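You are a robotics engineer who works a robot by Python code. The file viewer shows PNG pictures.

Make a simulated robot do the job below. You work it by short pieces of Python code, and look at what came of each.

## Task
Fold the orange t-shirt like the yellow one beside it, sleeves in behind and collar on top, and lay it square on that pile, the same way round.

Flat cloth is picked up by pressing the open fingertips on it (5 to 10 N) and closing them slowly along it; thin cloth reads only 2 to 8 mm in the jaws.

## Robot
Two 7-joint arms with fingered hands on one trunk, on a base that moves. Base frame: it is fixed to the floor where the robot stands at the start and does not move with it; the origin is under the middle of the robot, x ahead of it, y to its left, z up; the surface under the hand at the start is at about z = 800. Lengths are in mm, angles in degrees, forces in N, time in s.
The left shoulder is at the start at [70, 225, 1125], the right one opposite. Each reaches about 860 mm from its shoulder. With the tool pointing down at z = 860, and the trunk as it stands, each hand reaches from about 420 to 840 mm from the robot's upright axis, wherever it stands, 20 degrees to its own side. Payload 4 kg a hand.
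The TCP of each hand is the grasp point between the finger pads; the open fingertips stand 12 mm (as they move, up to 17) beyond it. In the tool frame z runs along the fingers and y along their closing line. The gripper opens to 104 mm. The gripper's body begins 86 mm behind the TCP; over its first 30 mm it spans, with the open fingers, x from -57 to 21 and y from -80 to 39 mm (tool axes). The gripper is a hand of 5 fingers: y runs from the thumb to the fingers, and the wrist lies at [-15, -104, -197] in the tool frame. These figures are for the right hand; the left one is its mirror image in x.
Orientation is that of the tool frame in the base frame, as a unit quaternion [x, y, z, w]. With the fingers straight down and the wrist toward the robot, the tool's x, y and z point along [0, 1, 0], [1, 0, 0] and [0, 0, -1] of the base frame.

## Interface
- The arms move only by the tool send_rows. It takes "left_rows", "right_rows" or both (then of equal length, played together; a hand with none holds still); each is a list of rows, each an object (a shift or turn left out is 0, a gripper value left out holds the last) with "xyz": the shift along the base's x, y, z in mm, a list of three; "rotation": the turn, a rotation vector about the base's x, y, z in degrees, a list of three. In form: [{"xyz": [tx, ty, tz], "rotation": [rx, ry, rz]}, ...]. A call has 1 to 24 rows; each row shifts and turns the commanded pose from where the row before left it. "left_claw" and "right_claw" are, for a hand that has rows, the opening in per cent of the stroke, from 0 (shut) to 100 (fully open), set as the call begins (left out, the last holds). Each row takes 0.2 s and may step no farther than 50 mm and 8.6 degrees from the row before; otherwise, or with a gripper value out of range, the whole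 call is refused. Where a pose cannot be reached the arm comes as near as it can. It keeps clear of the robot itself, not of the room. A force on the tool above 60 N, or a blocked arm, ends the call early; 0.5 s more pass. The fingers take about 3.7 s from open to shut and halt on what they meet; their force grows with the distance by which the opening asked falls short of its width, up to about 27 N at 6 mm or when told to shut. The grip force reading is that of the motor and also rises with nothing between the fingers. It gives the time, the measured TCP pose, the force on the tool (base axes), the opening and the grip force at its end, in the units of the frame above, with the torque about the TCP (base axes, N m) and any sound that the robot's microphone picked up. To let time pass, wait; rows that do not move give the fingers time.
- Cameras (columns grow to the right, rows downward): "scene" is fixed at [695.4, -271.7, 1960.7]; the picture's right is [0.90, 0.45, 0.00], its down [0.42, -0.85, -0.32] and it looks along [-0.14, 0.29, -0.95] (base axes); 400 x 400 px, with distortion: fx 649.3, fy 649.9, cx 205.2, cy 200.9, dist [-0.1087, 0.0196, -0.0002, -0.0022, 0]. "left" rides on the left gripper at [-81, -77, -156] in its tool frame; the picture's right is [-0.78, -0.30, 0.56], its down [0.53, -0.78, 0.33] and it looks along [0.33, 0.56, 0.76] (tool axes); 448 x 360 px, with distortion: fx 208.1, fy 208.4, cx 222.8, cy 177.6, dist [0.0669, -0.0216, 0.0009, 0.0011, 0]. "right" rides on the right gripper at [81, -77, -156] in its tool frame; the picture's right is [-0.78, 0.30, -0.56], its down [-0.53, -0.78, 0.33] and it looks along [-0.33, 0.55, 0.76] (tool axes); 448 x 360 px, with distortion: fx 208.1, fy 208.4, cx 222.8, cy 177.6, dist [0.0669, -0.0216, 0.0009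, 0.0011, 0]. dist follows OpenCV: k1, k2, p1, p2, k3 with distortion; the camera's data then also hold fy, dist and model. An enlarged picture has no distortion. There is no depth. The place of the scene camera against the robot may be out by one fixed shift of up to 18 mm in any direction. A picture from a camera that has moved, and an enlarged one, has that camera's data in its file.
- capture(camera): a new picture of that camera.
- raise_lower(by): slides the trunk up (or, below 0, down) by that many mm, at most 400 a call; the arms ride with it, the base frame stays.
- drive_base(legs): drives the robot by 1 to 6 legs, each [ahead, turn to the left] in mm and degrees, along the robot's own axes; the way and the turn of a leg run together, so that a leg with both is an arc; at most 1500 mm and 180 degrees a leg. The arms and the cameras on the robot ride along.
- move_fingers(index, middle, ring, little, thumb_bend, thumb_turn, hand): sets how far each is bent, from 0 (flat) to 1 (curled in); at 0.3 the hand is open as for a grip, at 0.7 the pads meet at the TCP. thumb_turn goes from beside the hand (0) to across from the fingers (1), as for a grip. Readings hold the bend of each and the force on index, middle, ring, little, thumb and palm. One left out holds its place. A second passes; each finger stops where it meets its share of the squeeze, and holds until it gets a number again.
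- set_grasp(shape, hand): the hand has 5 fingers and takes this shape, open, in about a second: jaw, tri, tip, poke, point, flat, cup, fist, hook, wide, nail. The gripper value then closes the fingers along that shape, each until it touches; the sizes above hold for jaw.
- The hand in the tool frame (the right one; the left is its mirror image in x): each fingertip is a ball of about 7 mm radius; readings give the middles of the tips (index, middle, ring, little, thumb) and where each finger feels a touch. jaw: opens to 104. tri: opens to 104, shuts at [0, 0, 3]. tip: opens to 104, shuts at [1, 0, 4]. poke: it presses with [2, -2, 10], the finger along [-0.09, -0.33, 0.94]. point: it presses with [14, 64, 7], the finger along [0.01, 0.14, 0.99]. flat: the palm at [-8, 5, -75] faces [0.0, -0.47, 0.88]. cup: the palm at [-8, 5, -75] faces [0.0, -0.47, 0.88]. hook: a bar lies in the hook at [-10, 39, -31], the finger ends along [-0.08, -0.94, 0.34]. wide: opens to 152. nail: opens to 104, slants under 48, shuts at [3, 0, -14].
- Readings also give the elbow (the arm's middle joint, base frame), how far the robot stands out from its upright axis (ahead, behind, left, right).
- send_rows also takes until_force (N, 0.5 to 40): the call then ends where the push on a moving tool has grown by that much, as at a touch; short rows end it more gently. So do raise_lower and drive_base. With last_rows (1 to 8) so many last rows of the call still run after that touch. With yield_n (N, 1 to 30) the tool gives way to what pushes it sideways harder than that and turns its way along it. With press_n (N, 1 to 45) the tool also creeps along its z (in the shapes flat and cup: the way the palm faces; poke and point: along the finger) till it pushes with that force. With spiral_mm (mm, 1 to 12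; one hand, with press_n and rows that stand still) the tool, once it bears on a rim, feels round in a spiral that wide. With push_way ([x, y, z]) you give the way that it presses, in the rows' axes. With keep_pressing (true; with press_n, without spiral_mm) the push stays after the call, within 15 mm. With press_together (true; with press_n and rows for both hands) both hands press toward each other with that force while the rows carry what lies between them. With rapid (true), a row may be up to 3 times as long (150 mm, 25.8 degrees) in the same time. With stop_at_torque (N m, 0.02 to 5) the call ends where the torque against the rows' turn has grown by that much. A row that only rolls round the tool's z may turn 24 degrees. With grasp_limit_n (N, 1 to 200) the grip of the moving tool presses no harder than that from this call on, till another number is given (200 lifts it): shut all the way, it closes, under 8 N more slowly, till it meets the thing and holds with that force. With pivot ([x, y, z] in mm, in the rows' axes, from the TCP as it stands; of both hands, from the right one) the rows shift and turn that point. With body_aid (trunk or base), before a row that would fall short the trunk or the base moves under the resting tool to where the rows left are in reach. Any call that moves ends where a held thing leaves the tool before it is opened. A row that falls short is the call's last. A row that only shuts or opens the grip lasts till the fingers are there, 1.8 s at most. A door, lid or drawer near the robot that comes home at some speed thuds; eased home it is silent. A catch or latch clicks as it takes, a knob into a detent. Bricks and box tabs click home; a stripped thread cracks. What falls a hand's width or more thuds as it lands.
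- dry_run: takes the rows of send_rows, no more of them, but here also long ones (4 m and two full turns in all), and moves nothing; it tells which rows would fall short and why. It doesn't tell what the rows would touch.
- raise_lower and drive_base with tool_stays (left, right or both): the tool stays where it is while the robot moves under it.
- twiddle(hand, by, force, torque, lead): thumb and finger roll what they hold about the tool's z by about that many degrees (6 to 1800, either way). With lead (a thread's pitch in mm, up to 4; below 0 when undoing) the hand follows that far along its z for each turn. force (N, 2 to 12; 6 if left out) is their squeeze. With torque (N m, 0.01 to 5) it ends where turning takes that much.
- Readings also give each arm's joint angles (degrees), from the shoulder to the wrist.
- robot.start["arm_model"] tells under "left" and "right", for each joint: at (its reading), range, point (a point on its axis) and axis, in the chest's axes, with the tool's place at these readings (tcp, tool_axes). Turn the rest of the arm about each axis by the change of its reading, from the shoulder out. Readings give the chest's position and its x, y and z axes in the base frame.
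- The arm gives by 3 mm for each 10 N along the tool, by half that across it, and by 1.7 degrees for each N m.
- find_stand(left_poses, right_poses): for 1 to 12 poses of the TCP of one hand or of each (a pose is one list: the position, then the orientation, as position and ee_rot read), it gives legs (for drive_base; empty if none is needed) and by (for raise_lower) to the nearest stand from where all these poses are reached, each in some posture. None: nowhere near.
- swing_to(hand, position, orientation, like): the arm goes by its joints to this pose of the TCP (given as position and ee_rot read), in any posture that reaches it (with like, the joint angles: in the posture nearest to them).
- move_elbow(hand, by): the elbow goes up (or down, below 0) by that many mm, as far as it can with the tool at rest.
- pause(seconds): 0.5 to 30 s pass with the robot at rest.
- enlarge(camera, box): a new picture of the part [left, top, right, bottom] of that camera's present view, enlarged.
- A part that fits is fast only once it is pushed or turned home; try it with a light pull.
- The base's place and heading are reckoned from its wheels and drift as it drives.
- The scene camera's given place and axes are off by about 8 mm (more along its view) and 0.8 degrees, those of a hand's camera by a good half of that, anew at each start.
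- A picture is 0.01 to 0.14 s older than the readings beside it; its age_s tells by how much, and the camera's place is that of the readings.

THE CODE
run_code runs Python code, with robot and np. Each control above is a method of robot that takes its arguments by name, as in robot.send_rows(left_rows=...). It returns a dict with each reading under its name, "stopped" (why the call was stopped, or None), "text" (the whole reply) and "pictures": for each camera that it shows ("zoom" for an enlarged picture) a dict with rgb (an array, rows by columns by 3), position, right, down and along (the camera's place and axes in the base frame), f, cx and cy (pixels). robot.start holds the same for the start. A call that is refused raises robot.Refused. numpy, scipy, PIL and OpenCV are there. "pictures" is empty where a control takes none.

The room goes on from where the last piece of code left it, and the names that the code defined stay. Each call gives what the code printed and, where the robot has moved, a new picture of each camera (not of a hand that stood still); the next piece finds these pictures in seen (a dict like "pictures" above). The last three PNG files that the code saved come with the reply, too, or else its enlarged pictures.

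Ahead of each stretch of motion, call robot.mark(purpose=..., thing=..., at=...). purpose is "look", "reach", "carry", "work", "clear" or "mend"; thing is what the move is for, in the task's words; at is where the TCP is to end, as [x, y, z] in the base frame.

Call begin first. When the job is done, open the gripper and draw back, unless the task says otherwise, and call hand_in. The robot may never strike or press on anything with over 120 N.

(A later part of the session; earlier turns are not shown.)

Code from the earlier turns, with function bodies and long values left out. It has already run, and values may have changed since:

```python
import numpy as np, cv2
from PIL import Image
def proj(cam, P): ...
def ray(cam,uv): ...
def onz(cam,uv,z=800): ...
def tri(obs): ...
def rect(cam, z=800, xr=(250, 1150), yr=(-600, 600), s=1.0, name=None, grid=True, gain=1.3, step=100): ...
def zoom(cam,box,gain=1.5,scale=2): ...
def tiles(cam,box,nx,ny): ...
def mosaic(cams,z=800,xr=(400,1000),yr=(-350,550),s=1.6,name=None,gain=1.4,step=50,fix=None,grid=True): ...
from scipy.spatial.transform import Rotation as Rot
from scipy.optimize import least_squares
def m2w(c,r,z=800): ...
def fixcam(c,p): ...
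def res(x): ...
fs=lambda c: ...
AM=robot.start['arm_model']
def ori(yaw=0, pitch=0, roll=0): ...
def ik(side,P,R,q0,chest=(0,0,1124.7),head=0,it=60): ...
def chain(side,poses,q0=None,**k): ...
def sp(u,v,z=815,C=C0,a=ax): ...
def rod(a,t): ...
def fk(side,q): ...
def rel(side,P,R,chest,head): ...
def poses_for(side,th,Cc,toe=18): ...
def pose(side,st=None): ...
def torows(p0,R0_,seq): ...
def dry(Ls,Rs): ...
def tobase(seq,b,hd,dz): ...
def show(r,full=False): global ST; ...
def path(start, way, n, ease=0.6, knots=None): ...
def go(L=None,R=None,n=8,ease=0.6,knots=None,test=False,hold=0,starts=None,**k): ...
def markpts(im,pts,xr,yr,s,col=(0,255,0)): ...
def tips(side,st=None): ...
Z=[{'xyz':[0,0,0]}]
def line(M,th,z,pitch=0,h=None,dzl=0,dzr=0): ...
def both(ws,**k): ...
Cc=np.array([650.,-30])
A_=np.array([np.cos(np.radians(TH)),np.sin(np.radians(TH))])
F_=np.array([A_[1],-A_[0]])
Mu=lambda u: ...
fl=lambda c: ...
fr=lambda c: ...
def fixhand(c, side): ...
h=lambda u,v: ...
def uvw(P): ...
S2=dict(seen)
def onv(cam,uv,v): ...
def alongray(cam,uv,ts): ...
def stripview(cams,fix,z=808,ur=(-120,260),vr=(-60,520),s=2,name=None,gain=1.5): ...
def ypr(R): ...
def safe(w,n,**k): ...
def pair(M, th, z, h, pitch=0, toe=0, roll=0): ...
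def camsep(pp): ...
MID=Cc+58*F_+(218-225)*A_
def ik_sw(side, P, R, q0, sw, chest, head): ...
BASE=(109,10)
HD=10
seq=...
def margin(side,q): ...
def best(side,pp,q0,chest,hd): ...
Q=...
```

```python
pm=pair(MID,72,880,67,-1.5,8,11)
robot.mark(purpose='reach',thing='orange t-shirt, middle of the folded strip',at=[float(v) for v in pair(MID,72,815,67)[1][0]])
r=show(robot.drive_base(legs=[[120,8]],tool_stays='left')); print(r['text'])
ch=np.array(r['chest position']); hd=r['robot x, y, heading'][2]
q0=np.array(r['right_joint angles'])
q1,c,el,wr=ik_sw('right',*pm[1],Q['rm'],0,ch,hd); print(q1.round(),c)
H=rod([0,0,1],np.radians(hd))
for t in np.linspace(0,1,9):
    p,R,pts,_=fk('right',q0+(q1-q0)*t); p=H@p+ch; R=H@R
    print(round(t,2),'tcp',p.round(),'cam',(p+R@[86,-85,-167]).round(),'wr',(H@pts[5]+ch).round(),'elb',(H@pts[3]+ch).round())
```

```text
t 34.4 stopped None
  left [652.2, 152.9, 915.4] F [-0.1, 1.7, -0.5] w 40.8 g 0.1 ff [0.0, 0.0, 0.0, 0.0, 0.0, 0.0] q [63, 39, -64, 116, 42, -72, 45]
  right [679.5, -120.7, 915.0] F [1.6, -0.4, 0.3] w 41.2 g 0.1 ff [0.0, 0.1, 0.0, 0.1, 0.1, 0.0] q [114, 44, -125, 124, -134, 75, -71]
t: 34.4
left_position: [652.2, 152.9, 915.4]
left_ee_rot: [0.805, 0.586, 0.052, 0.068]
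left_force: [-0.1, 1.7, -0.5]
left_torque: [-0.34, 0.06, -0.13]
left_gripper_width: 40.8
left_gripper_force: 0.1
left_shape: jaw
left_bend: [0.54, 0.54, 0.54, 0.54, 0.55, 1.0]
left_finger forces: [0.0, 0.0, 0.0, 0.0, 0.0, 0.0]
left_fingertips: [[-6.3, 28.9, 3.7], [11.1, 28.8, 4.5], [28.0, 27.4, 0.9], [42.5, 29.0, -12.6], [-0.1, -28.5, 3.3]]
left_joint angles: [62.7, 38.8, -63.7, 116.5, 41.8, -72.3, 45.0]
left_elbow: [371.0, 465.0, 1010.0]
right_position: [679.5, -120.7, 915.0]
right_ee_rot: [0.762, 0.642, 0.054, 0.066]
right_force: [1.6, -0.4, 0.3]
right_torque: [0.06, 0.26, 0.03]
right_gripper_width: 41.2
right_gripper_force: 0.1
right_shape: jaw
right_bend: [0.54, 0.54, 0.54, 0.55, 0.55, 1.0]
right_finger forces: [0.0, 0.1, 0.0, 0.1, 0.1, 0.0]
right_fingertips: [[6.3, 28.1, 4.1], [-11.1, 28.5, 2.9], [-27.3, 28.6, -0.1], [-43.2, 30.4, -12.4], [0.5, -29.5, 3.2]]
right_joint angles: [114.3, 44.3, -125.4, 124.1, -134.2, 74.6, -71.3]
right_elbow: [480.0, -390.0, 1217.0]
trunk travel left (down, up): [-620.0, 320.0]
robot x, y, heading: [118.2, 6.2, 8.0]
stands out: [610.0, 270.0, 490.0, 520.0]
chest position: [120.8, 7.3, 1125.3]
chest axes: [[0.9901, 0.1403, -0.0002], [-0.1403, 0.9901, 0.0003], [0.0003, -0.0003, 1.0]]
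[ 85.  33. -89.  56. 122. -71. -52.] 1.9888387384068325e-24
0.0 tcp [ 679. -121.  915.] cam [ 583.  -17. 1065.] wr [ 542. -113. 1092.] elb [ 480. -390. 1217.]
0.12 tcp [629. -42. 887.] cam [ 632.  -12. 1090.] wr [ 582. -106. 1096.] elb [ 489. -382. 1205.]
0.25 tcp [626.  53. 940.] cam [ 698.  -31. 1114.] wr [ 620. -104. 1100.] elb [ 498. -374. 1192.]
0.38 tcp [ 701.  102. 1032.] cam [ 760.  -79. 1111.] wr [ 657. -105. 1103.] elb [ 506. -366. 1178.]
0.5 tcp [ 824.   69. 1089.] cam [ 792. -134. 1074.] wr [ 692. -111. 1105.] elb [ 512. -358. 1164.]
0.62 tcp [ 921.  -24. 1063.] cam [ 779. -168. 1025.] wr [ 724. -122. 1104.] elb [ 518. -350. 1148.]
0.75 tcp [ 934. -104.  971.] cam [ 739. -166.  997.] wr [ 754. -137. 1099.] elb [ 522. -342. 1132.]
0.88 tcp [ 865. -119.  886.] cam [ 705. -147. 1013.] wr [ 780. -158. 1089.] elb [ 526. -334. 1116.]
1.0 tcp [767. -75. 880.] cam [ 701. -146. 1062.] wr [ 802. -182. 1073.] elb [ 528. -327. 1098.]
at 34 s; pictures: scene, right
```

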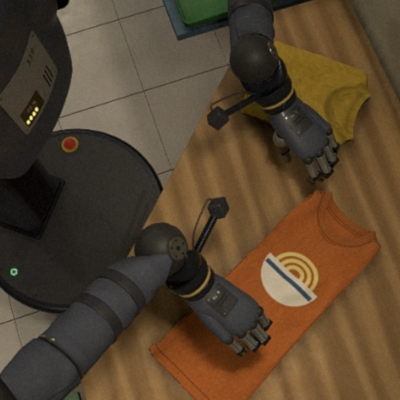

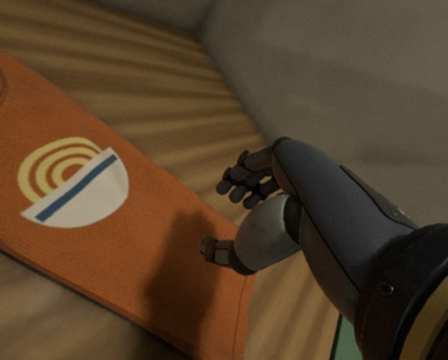

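```python
PLh,RLh=pose('left')
def handpts(side,p,R):
    sx=1 if side=='right' else -1
    loc=np.array([[0,30,3],[0,-30,3],[-43,30,-12],[0,55,-50],[-50,55,-50],[20,40,-100],[-57,40,-100],[0,-70,-90],[86,-85,-167],[40,-90,-170],[-15,-104,-197]])*[sx,1,1]
    return loc@R.T+p
LP=handpts('left',PLh,RLh)
def sweep(qa,qb):
    dmin=1e9;dev=0;zmin=1e9;ln=0;prev=None; pa=H@fk('right',qa)[0]+ch; pb=H@fk('right',qb)[0]+ch
    for t in np.linspace(0,1,25):
        p,R,pts,_=fk('right',qa+(qb-qa)*t); p=H@p+ch; R=H@R; hp=handpts('right',p,R)
        dmin=min(dmin,np.linalg.norm(hp[:,None]-LP[None],axis=2).min()); zmin=min(zmin,hp[:,2].min())
        s=np.clip((p-pa)@(pb-pa)/((pb-pa)@(pb-pa)),0,1); dev=max(dev,np.linalg.norm(p-pa-s*(pb-pa)))
        if prev is not None: ln+=np.linalg.norm(p-prev)
        prev=p
    return round(dmin),round(dev),round(zmin),round(ln)
print(sweep(q0,q1))
q1b,c,_,_=ik_sw('right',*pm[1],Q['rm'],20,ch,hd); print(q1b.round())
for P_,yw,pt in [((760,-110,930),25,15),((790,-90,950),35,25),((800,-80,970),45,30),((770,-70,950),55,25),((830,-100,980),35,35),((780,-130,950),40,20)]:
    qm,ep,er,el,wr=ik('right',P_,ori(yw,pt),q0,chest=ch,head=hd)
    print(P_,yw,pt,qm.round(),round(ep),sweep(qm,q1),sweep(qm,q1b))
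```

```text
(32, 260, 864, 982)
[  95.   31. -113.   56.  143.  -64.  -59.]
(760, -110, 930) 25 15 [  92.   57.  -98.  108. -130.   44. -127.] 0 (130, 246, 855, 866) (126, 209, 844, 801)
(790, -90, 950) 35 25 [  92.   56. -100.  102. -130.   26. -135.] 0 (168, 229, 852, 819) (165, 197, 841, 749)
(800, -80, 970) 45 30 [ 113.   50. -130.   96. -124.    1. -132.] 0 (189, 249, 853, 829) (189, 234, 846, 767)
(770, -70, 950) 55 25 [ 122.   43. -145.   95. -140.  -12. -113.] 4 (177, 296, 851, 922) (189, 286, 845, 871)
(830, -100, 980) 35 35 [  86.   57.  -92.   96. -136.   18. -135.] 0 (189, 199, 849, 793) (189, 174, 838, 723)
(780, -130, 950) 40 20 [ 130.   46. -145.  100. -118.    0. -127.] 70 (189, 246, 860, 850) (189, 236, 854, 792)
at 34 s; pictures: none, as the robot has not moved
```

```python
w=[((815,-100,970),ori(30,33))]
t=go(R=w,n=9,test=True)
if 'every row' in t['text']:
    r=go(R=w,n=9,right_claw=58,ease=0.4)
    q0=np.array(r['right_joint angles']); ch=np.array(r['chest position'])
    pm=pair(MID,72,895,67,-1.5,8,11)
    q1,c,el,wr=ik_sw('right',*pm[1],Q['rm'],5,ch,hd); print(q1.round(),sweep(q0,q1))
    s=sweep(q0,q1)
    if s[0]>110 and s[2]>840:
        try:
            r=show(robot.swing_to(hand='right',position=[float(v) for v in pm[1][0]],orientation=[float(v) for v in Rot.from_matrix(pm[1][1]).as_quat()],like=[float(v) for v in q1])); print(r['text'])
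        except robot.Refused as e: print('refused',e)
```

```text
every row is in reach
right 
max step [(np.float64(21.3), np.float64(6.6))]
t 36.7 stopped None
  left [652.5, 153.2, 915.2] F [-0.6, -0.6, -0.6] w 40.8 g 0.1 ff [0.0, 0.1, 0.0, 0.0, 0.0, 0.1] q [63, 39, -64, 116, 42, -72, 45]
  right [815.0, -99.5, 969.6] F [2.6, -0.6, 0.3] w 59.8 g 0.1 ff [0.1, 0.0, 0.0, 0.0, 0.0, 0.0] q [100, 56, -111, 102, -158, 22, -102]
[ 89.  33. -96.  57. 128. -70. -53.] (182, 213, 862, 831)
t 43.5 stopped None
  left [652.2, 153.2, 915.5] F [-0.1, -1.7, 0.1] w 40.8 g 0.1 ff [0.0, 0.1, 0.0, 0.0, 0.0, 0.0] q [63, 39, -64, 116, 42, -72, 45]
  right [766.7, -74.9, 895.2] F [2.5, 0.4, 0.7] w 60.0 g 0.0 ff [0.0, 0.0, 0.0, 0.0, 0.1, 0.0] q [88, 33, -94, 57, 126, -70, -52]
t: 43.5
left_position: [652.2, 153.2, 915.5]
left_ee_rot: [0.806, 0.586, 0.051, 0.069]
left_force: [-0.1, -1.7, 0.1]
left_torque: [0.23, 0.04, 0.04]
left_gripper_width: 40.8
left_gripper_force: 0.1
left_shape: jaw
left_bend: [0.54, 0.54, 0.54, 0.54, 0.55, 1.0]
left_finger forces: [0.0, 0.1, 0.0, 0.0, 0.0, 0.0]
left_fingertips: [[-6.3, 28.9, 3.7], [11.1, 28.8, 4.5], [28.0, 27.4, 0.9], [42.5, 29.0, -12.6], [-0.1, -28.5, 3.3]]
left_joint angles: [62.6, 38.8, -63.8, 116.5, 41.6, -72.1, 45.0]
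left_elbow: [371.0, 465.0, 1011.0]
right_position: [766.7, -74.9, 895.2]
right_ee_rot: [0.086, 0.992, -0.005, -0.097]
right_force: [2.5, 0.4, 0.7]
right_torque: [-0.21, 0.2, 0.12]
right_gripper_width: 60.0
right_gripper_force: 0.0
right_shape: jaw
right_bend: [0.47, 0.47, 0.47, 0.47, 0.47, 1.0]
right_finger forces: [0.0, 0.0, 0.0, 0.0, 0.1, 0.0]
right_fingertips: [[6.2, 36.8, 4.3], [-11.3, 37.1, 2.8], [-27.5, 37.6, 0.3], [-42.3, 40.0, -11.9], [-0.5, -37.8, 3.8]]
right_joint angles: [88.0, 33.2, -93.8, 56.9, 126.0, -70.1, -52.3]
right_elbow: [528.0, -327.0, 1115.0]
trunk travel left (down, up): [-620.0, 320.0]
robot x, y, heading: [118.2, 6.2, 7.9]
stands out: [710.0, 270.0, 490.0, 450.0]
chest position: [120.6, 7.7, 1126.5]
chest axes: [[0.9902, 0.1398, 0.0], [-0.1398, 0.9902, -0.0001], [0.0, 0.0001, 1.0]]
at 44 s; pictures: scene, right
```

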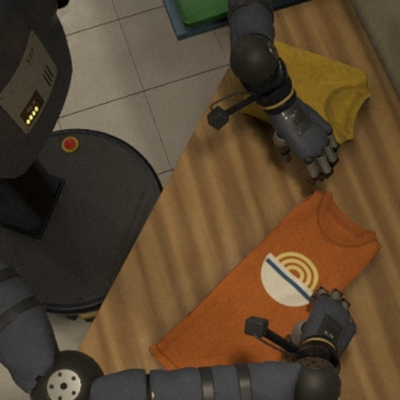

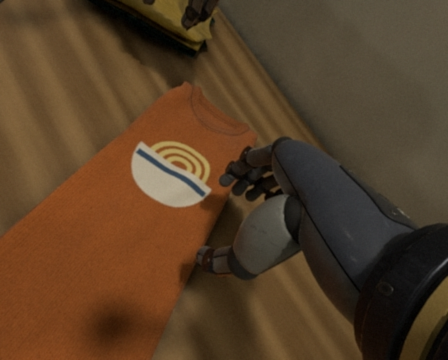

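```python
def u2px(P,ur=(-120,260),vr=(-60,520),s=2): q=uvw(P); return int((vr[1]-q[1])*s),int((ur[1]-q[0])*s)
S4=dict(seen)
im=stripview([S4['right']],fr,z=812)
tp=tips('right')
for p in tp: cv2.circle(im,u2px(p),14,(0,255,0),1)
Image.fromarray(im).save('a.png')
zsn,a=zoom('scene',[140,150,400,400]); stripview([zsn],fs,z=812,name='b.png')
dz=lambda pp,d:[(p-np.array([0,0,d]),R) for p,R in pp]
stages=[pair(MID,72,860,67,-1.5,8,11),pair(MID,72,815,67,-1.5,8,11)]
for T in (240,150):
    st=stages+[dz(x,T) for x in (pair(MID,72,1060,67,-1.5,8,11),pair((690,140),38,1080,67,8,8,11),pair((690,339),3,1070,67,15,8,11),pair((590,333),3,945,67,22,8,11),pair((500,328),3,852,67,26,8,11),pair((460,326),3,900,67,20,8,11))]
    r=robot.dry_run(left_rows=torows(*pose('left'),[s[0] for s in st]),right_rows=torows(*pose('right'),[s[1] for s in st])); print(T,r['text'].split('left fingertips')[0])
```

```text
240 right hand would fall short: row 7 (row 7: the arm would meet the robot's body; short by 20.0 mm and 1.0 degrees; another posture of the arm reaches the last pose; with body_aid the robot looks for a place from which the rows are in reach)

150 every row is in reach
at 44 s; pictures: scene, a.png, b.png
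```

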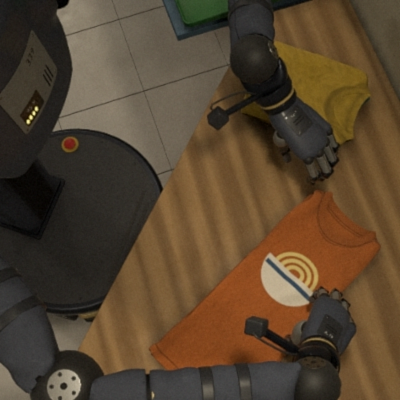

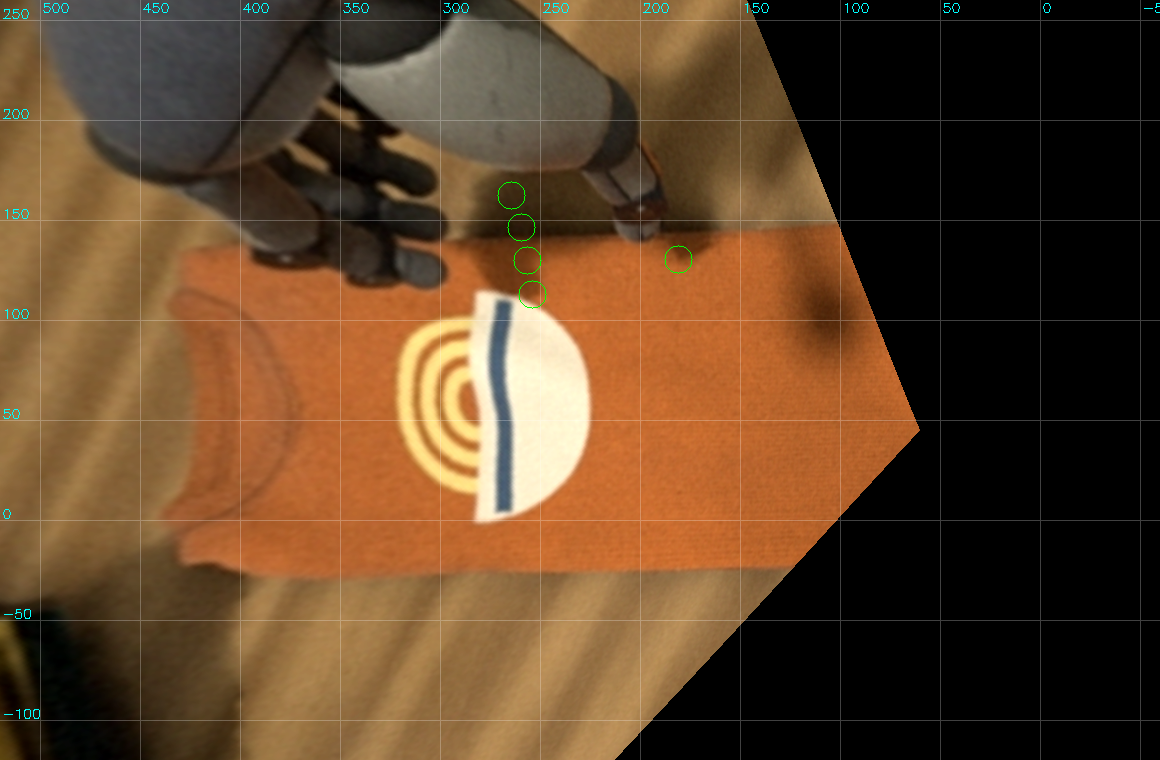

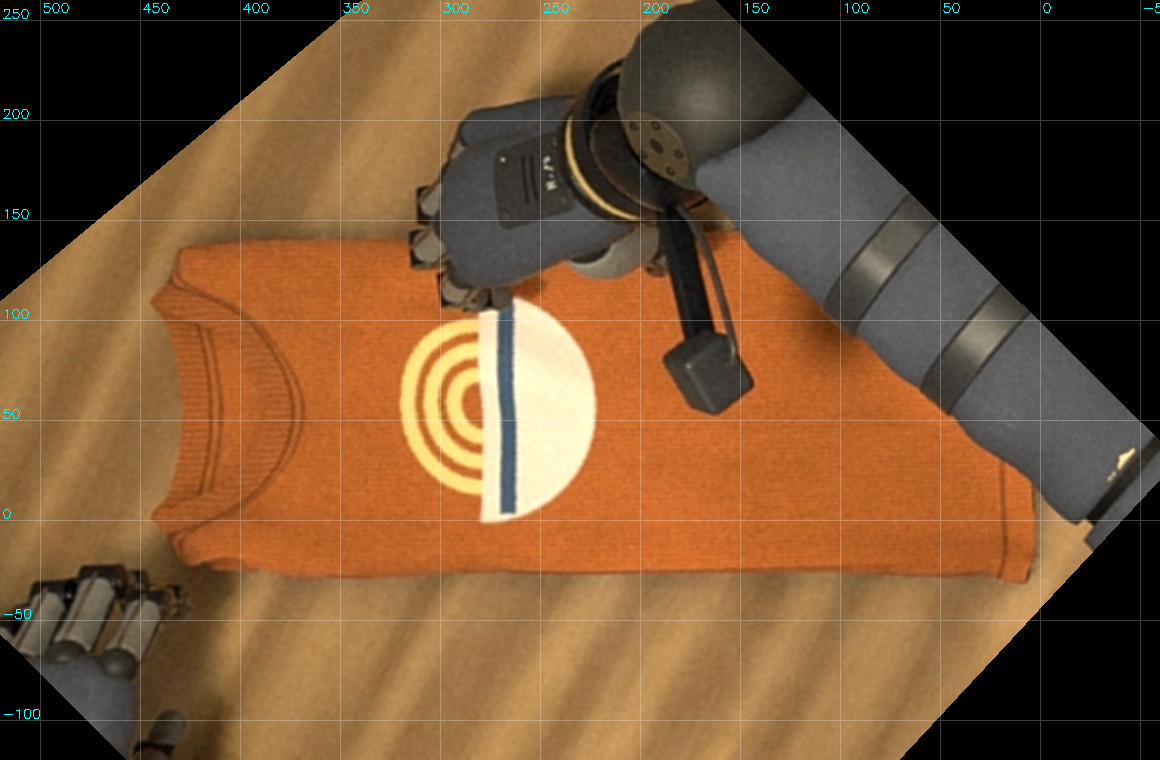

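```python
HH=66; TOE=8; ROLL=11
pm=pair(MID,72,835,HH,-1.5,TOE,ROLL); pv=pair(MID,72,880,HH+8,-1.5,TOE,ROLL)
wl=[pv[0],pm[0]]; wr_=[pair(MID,72,870,HH,-1.5,TOE,ROLL)[1],pm[1]]
kn=[0,0.8,1]
a_=path(pose('left'),wl,18,0.6,kn); b_=path(pose('right'),wr_,18,0.6,kn)
print([round(np.linalg.norm(handpts('left',*a)[:,None]-handpts('right',*b)[None],axis=2).min()) for a,b in zip(a_,b_)])
t=go(wl,wr_,n=18,knots=kn,test=True)
robot.mark(purpose='reach',thing='orange t-shirt, middle of the folded strip',at=[float(v) for v in pair(MID,72,815,HH)[0][0]])
if 'every row' in t['text']:
    r=go(wl,wr_,n=18,knots=kn,left_claw=58)
    S5=dict(seen); ims=[]
    for side,f in (('left',fl),('right',fr)):
        c=robot.capture(camera=side)['pictures'][side]
        im=stripview([c],f,z=812,ur=(-80,200),vr=(50,400))
        for s2 in ('left','right'):
            for p in tips(s2): cv2.circle(im,u2px(p,(-80,200),(50,400)),14,(0,255,0),1)
        ims.append(im)
    Image.fromarray(np.hstack(ims)).save('a.png')
    print([uvw(p) for p in tips('left')],[uvw(p) for p in tips('right')])
```

```text
[180, 171, 162, 153, 144, 136, 129, 125, 122, 107, 91, 76, 64, 59, 57, 55, 53, 51]
every row is in reach
left 
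max step [(np.float64(20.0), np.float64(7.4)), (np.float64(9.3), np.float64(0.0))]
t 47.6 stopped None
  left [640.4, -34.8, 834.4] F [-0.1, -0.9, 1.4] w 58.6 g 0.1 ff [0.0, 0.1, 0.0, 0.0, 0.0, 0.1] q [77, -11, -94, 76, 48, -109, 144]
  right [765.9, -76.0, 834.5] F [2.1, 1.9, 0.9] w 60.0 g 0.0 ff [0.1, 0.0, 0.0, 0.0, 0.0, 0.1] q [82, 32, -94, 54, 125, -66, -56]
[array([  5.2, 253.3, 831. ]), array([-13. , 255.8, 828. ]), array([-29.3, 259.6, 827.5]), array([-46.2, 262.7, 837.2]), array([-12.1, 180. , 832. ])] [array([112.3, 252.4, 830.4]), array([129.6, 255.1, 828.5]), array([145.7, 258. , 827.9]), array([162. , 263. , 836.9]), array([129.6, 179.5, 831.8])]
at 48 s; pictures: scene, right, left, a.png
```

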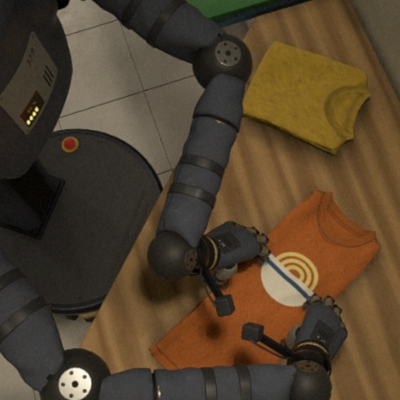

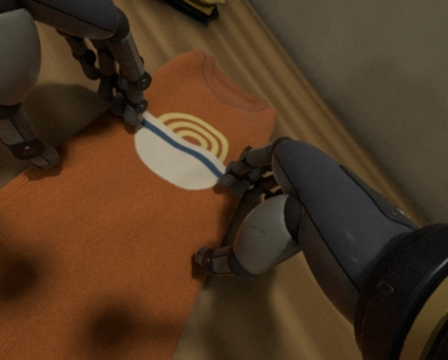

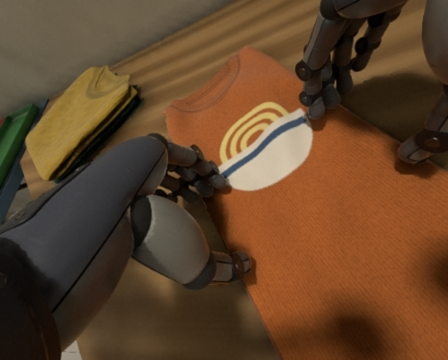

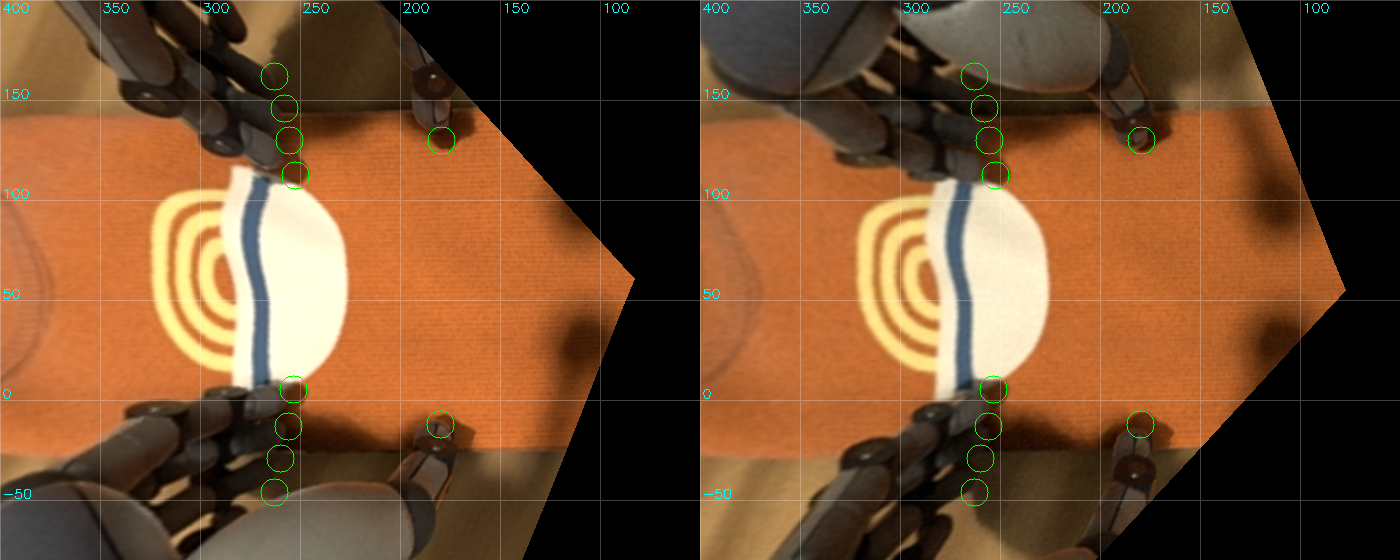

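```python
HH=64
pp=pair(MID+0.7*F_,72,820,HH,2,TOE,ROLL)
r=go([pp[0]],[pp[1]],n=3)
r=show(robot.send_rows(left_rows=Z*7,right_rows=Z*7,press_n=8))
print([uvw(p) for p in tips('left')],[uvw(p) for p in tips('right')])
```

```text
t 48.6 stopped None
  left [642.6, -35.3, 820.9] F [1.3, -0.9, 1.4] w 58.6 g 0.0 ff [0.0, 0.1, 0.0, 0.0, 0.0, 0.0] q [76, -13, -96, 73, 47, -109, 144]
  right [764.3, -73.6, 820.3] F [1.9, 0.9, 1.1] w 60.0 g 0.0 ff [0.0, 0.0, 0.1, 0.0, 0.0, 0.1] q [79, 33, -91, 55, 127, -64, -60]
t 50.2 stopped None
  left [642.9, -35.3, 817.0] F [0.6, -1.2, 7.5] w 58.7 g 0.1 ff [0.0, 0.1, 0.1, 0.1, 0.1, 0.0] q [76, -14, -96, 73, 46, -109, 144]
  right [763.1, -73.9, 815.4] F [3.1, 0.1, 7.3] w 59.8 g 0.0 ff [0.0, 0.0, 0.1, 0.0, 0.0, 0.0] q [78, 33, -91, 55, 126, -64, -60]
[array([  7.5, 253.8, 815.7]), array([-10.6, 256.3, 812.6]), array([-27. , 260. , 812.1]), array([-44. , 262.5, 821.8]), array([ -9.3, 180.4, 812.5])] [array([109.3, 253.8, 813.6]), array([126.4, 256.7, 810.6]), array([142.7, 259.3, 811.4]), array([159.1, 263.6, 820.8]), array([126. , 180.9, 810.2])]
at 50 s; pictures: scene, right, left
```

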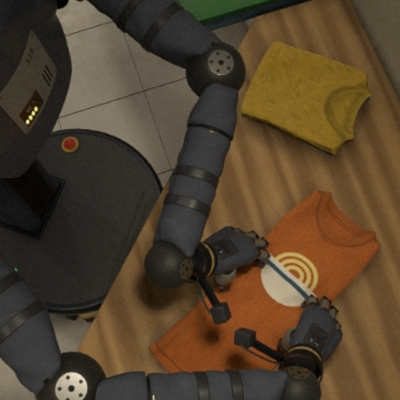

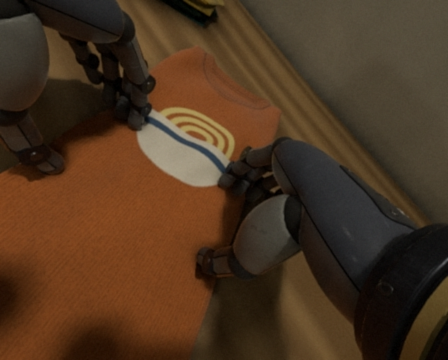

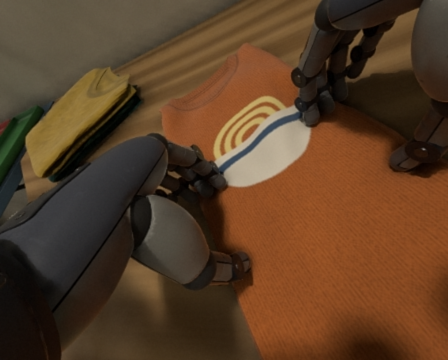

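```python
r=show(robot.send_rows(left_rows=Z*12,right_rows=Z*12,press_n=8,left_claw=0,right_claw=0))
print(r['left_fingertips'],r['right_fingertips'])
zl,a=zoom('left',[170,60,448,283]); zr,b=zoom('right',[0,60,278,283]); Image.fromarray(np.hstack([a,b])).save('a.png')
zsn,a=zoom('scene',[180,180,380,380]); Image.fromarray(a).save('b.png')
```

```text
t 55.6 stopped None
  left [643.1, -34.9, 816.9] F [-0.3, -0.8, 7.9] w 0.0 g 27.0 ff [0.0, 0.0, 0.0, 0.1, 0.1, 0.1] q [76, -14, -96, 73, 46, -109, 144]
  right [762.6, -72.6, 815.4] F [0.4, 1.2, 8.4] w 0.0 g 26.5 ff [0.1, 0.0, 0.0, 0.1, 0.1, 0.0] q [78, 33, -91, 55, 126, -64, -60]
[[-7.6, 6.4, 5.7], [9.0, 8.2, 2.7], [28.5, 0.8, 0.2], [42.6, 3.4, -11.2], [-1.8, -10.6, 3.1]] [[6.7, 7.2, 4.5], [-10.1, 5.9, 4.1], [-27.1, -0.5, 0.6], [-42.8, 1.2, -11.2], [2.4, -10.3, 3.0]]
at 58 s; pictures: scene, right, left, a.png, b.png
```

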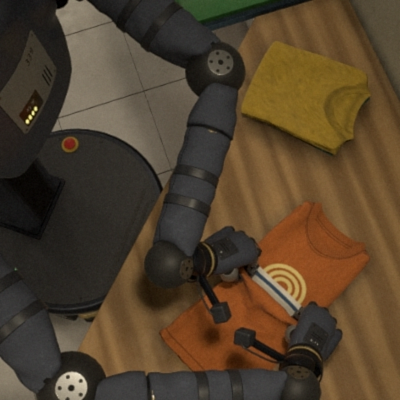

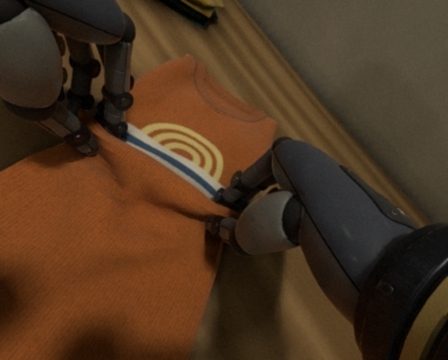

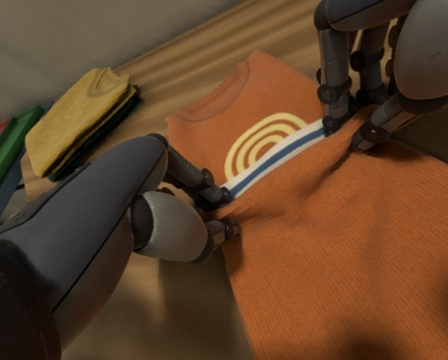

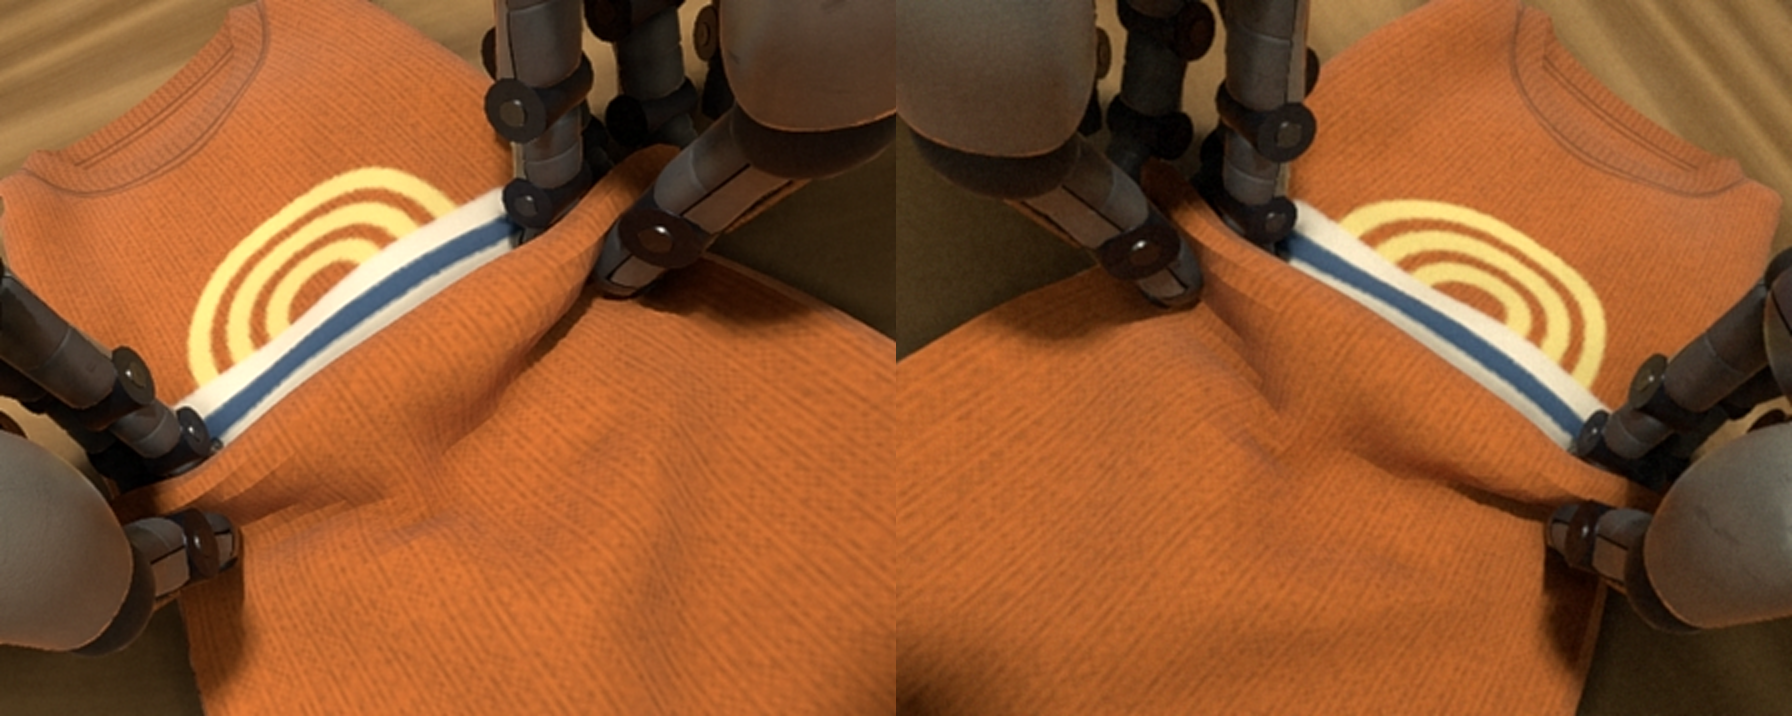

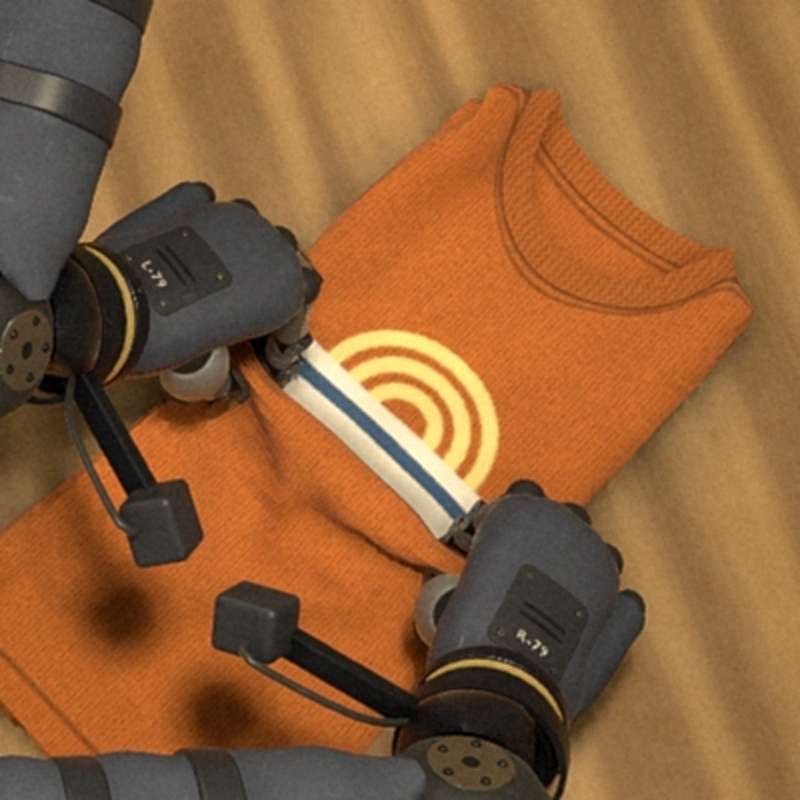

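```python
robot.mark(purpose='carry',thing='orange t-shirt, folded in half as it hangs, to the pile',at=[500,392,852])
r=show(robot.raise_lower(by=150))
zl,a=zoom('left',[170,60,448,358]); zr,b=zoom('right',[0,60,278,358]); Image.fromarray(np.hstack([a,b])).save('a.png')
zsn,a=zoom('scene',[180,160,380,360]); Image.fromarray(a).save('b.png')
```

```text
t 60.9 stopped None
  left [644.6, -35.8, 962.3] F [1.4, -0.6, -0.6] w 0.0 g 27.0 ff [0.0, 0.0, 0.0, 0.0, 0.0, 0.1] q [75, -14, -96, 72, 46, -108, 144]
  right [763.2, -74.0, 959.0] F [1.7, -0.2, -0.6] w 0.0 g 26.8 ff [0.0, 0.0, 0.0, 0.0, 0.0, 0.1] q [78, 33, -91, 55, 126, -63, -60]
at 63 s; pictures: scene, right, left, a.png, b.png
```

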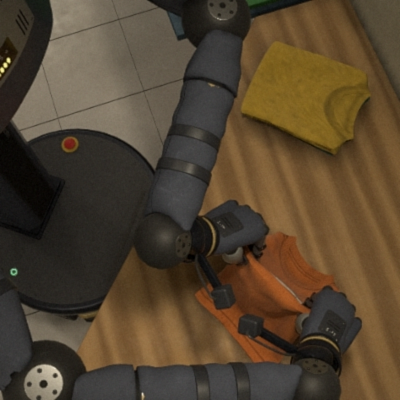

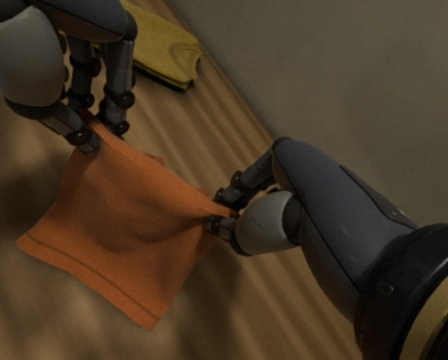

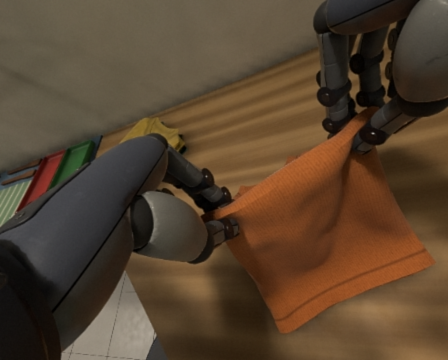

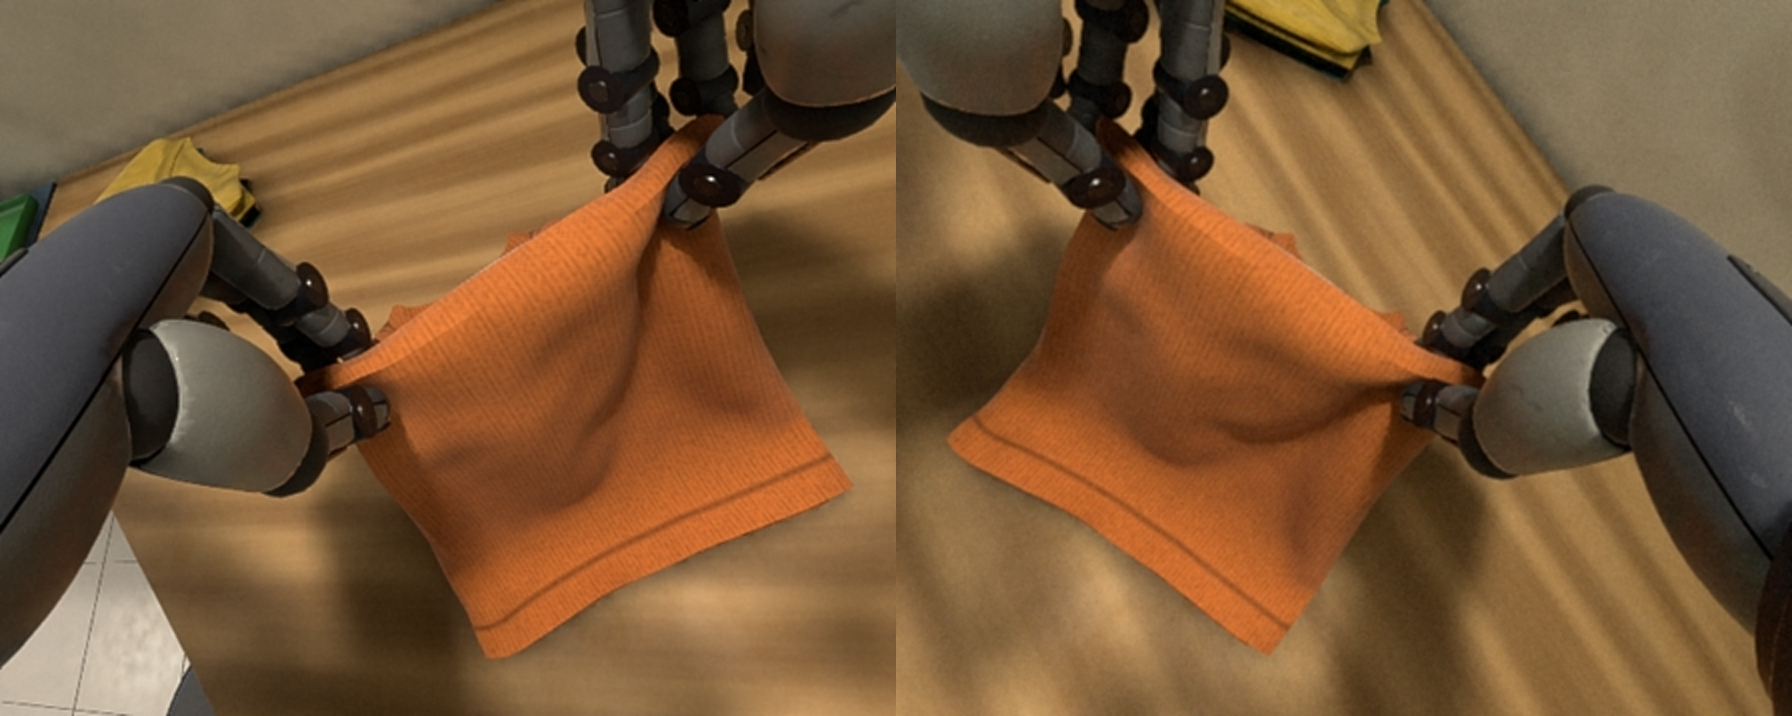

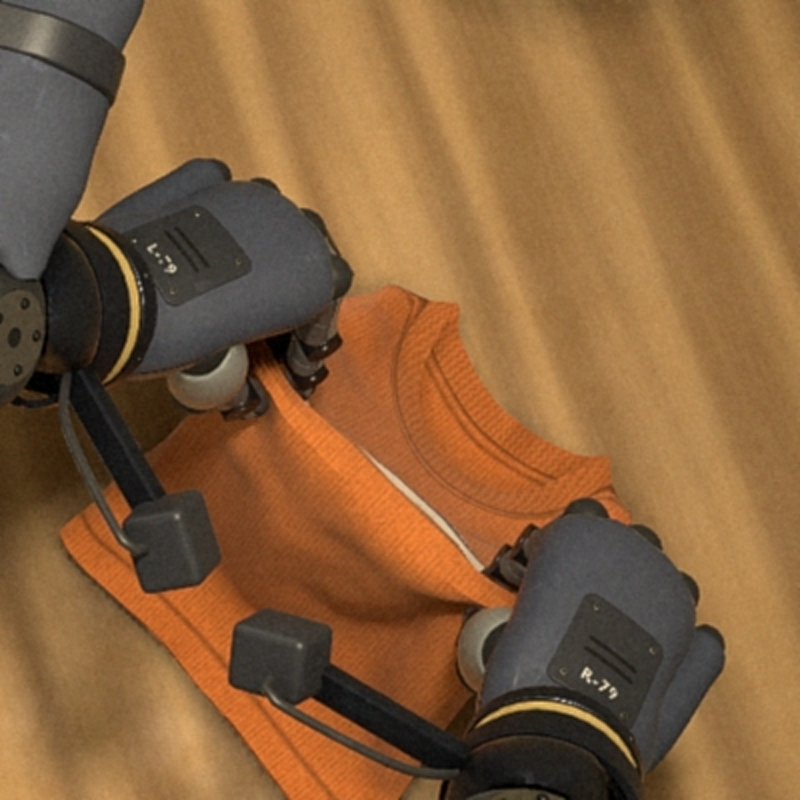

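```python
def wallgap(side,pp): 
    hp=handpts(side,*pp); return round(((1182-hp[:,0]-hp[:,1])/1.414).min()-10)
HH=65; TOE=6; ROLL=12
pw=[pair(MID+[-3,6],70,1045,HH,3,7,11.5),pair((690,110),42,1080,HH,8,TOE,ROLL),pair((670,337),3,1082,HH,15,TOE,ROLL)]
kn=[0,0.22,0.58,1]
a_=path(pose('left'),[p[0] for p in pw],24,0.5,kn); b_=path(pose('right'),[p[1] for p in pw],24,0.5,kn)
print('hand gap',[round(np.linalg.norm(handpts('left',*a)[:,None]-handpts('right',*b)[None],axis=2).min()) for a,b in zip(a_,b_)])
print('tcp dist',[round(np.linalg.norm(a[0]-b[0])) for a,b in zip(a_,b_)])
print('wall',[wallgap('left',a) for a in a_][-6:])
t=both(pw,n=24,knots=kn,ease=0.5,test=True)
```

```text
hand gap [46, 47, 48, 49, 49, 50, 50, 49, 49, 48, 48, 48, 49, 49, 48, 48, 47, 46, 46, 46, 45, 46, 46, 46]
tcp dist [126, 127, 128, 129, 129, 130, 130, 130, 129, 129, 129, 129, 130, 130, 130, 129, 129, 129, 128, 128, 128, 129, 129, 130]
wall [75, 56, 38, 22, 9, -3]
every row is in reach
left 
max step [(np.float64(34.4), np.float64(4.6)), (np.float64(25.9), np.float64(5.0))]
at 66 s; pictures: scene
```

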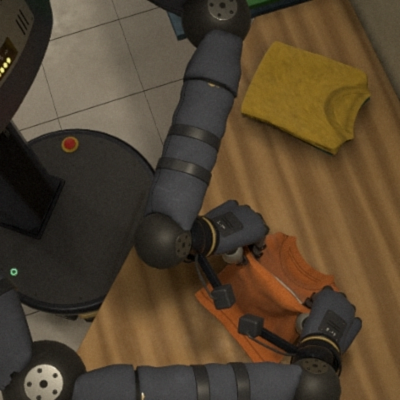

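```python
zw,a=zoom('scene',[310,0,400,110],gain=2)
m1=mosaic([zw],z=801,xr=(600,850),yr=(300,600),s=3,fix=fs,step=25,gain=2)
m2=mosaic([S2['left']],z=801,xr=(600,850),yr=(300,600),s=3,fix=fl,step=25,gain=2)
for m in (m1,m2):
    for c in (1182,): cv2.line(m,(0,int((850-(c-600))*3)),(900,int((850-(c-300))*3)),(255,0,0),1)
Image.fromarray(np.hstack([m1,m2])).save('a.png')
zr,b=zoom('right',[120,0,400,200],gain=2); Image.fromarray(b).save('b.png')
```

```text
at 70 s; pictures: a.png, b.png
```

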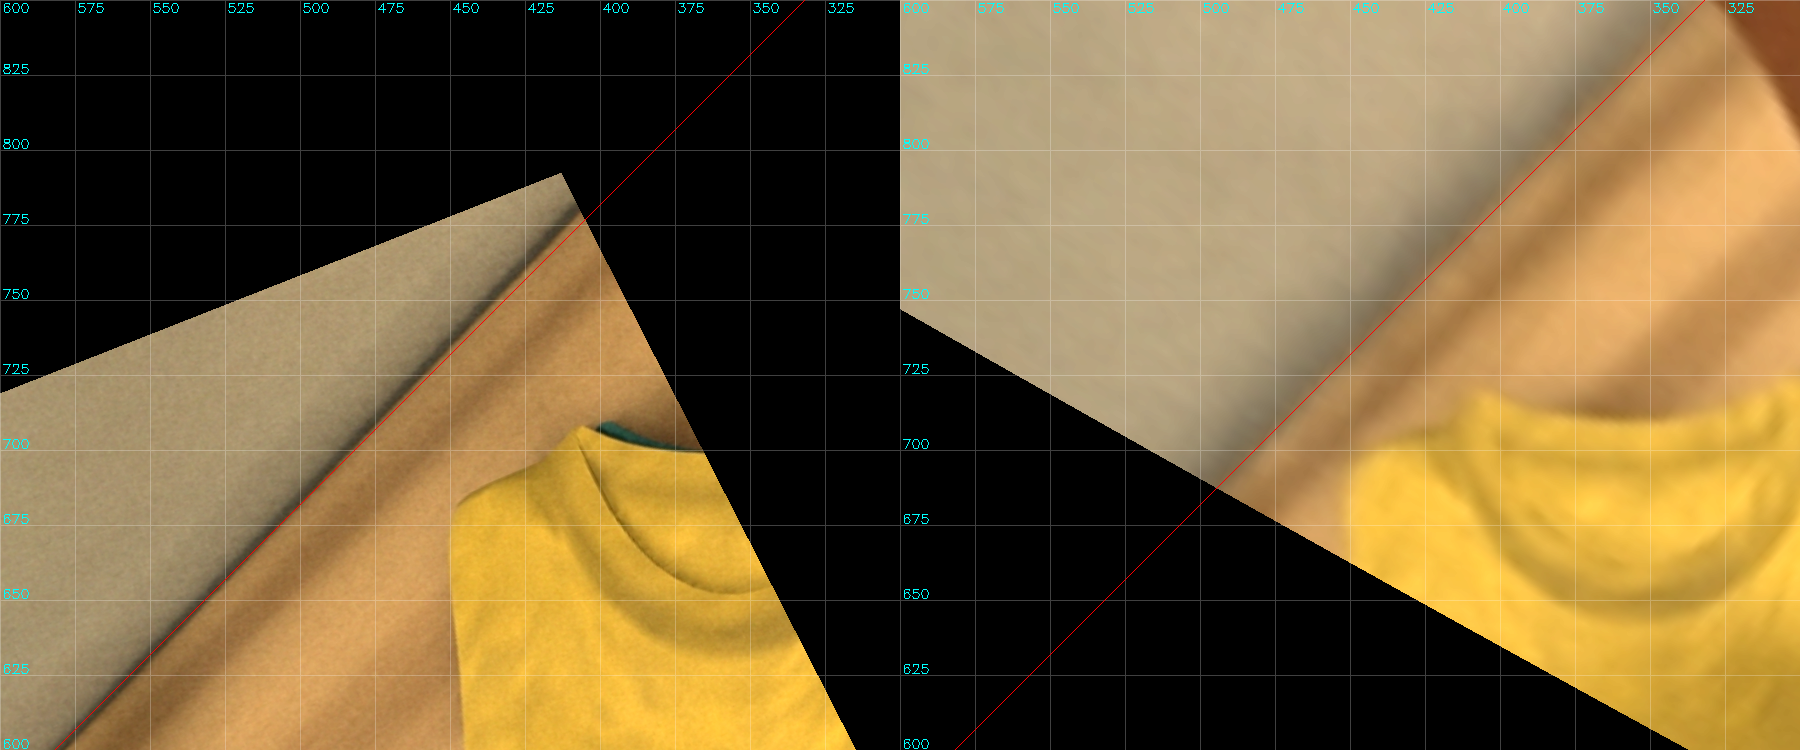

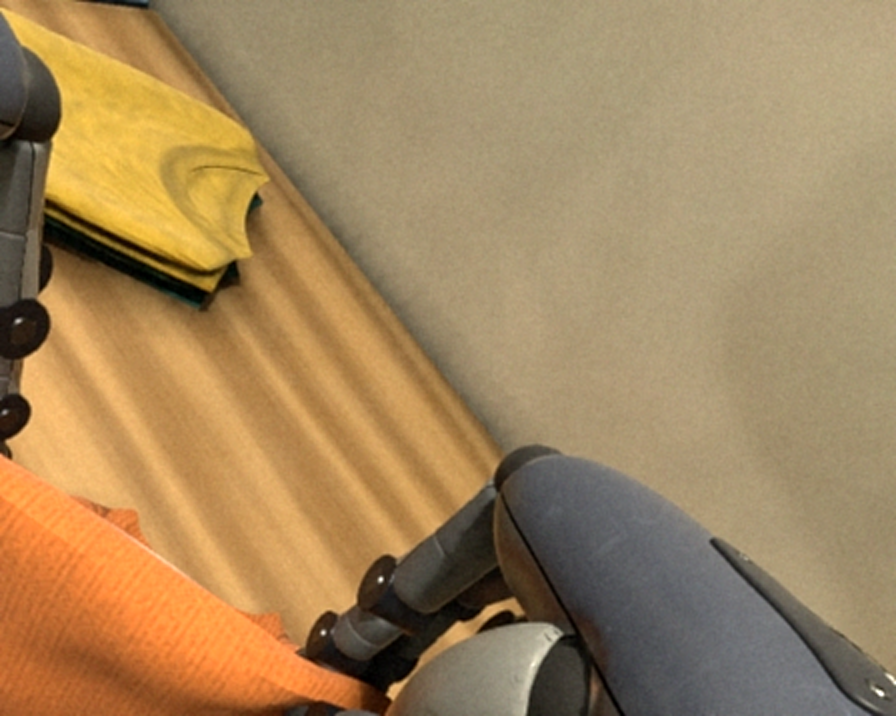

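```python
def wallgap(pp):
    loc=np.array([[57,39,-90],[52,37,-45],[50,12,-12],[36,36,-40],[35,10,5],[57,20,-120],[60,-104,-197]]); hp=loc@pp[1].T+pp[0]
    return round(((1183-hp[:,0]-hp[:,1])/1.414).min())
pw=[pair(MID+[-3,6],70,1045,HH,3,7,11.5),pair((685,115),42,1076,HH,14,TOE,ROLL),pair((648,336),3,1076,HH,30,TOE,ROLL)]
kn=[0,0.22,0.58,1]
a_=path(pose('left'),[p[0] for p in pw],24,0.5,kn); b_=path(pose('right'),[p[1] for p in pw],24,0.5,kn)
print('hand gap',min(round(np.linalg.norm(handpts('left',*a)[:,None]-handpts('right',*b)[None],axis=2).min()) for a,b in zip(a_,b_)),'wall',[wallgap(a) for a in a_][-6:])
r=safe(pw,24,knots=kn,ease=0.5)
zl,a=zoom('left',[170,60,448,358]); zr,b=zoom('right',[0,60,278,358]); Image.fromarray(np.hstack([a,b])).save('a.png')
zsn,a=zoom('scene',[220,0,400,180]); Image.fromarray(a).save('b.png')
```

```text
hand gap 38 wall [116, 98, 82, 67, 55, 44]
every row is in reach
left 
max step [(np.float64(35.2), np.float64(4.7)), (np.float64(26.9), np.float64(5.4))]
t 78.6 stopped None
  left [644.7, 401.2, 1077.0] F [1.0, -1.7, -0.7] w 0.0 g 27.3 ff [0.1, 0.0, 0.0, 0.0, 0.0, 0.1] q [100, 80, -118, 116, 15, -19, 88]
  right [650.9, 271.4, 1076.8] F [2.5, 0.9, -0.2] w 0.0 g 27.1 ff [0.1, 0.1, 0.1, 0.1, 0.0, 0.0] q [78, -7, -93, 89, 10, -90, 105]
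at 81 s; pictures: scene, right, left, a.png, b.png
```

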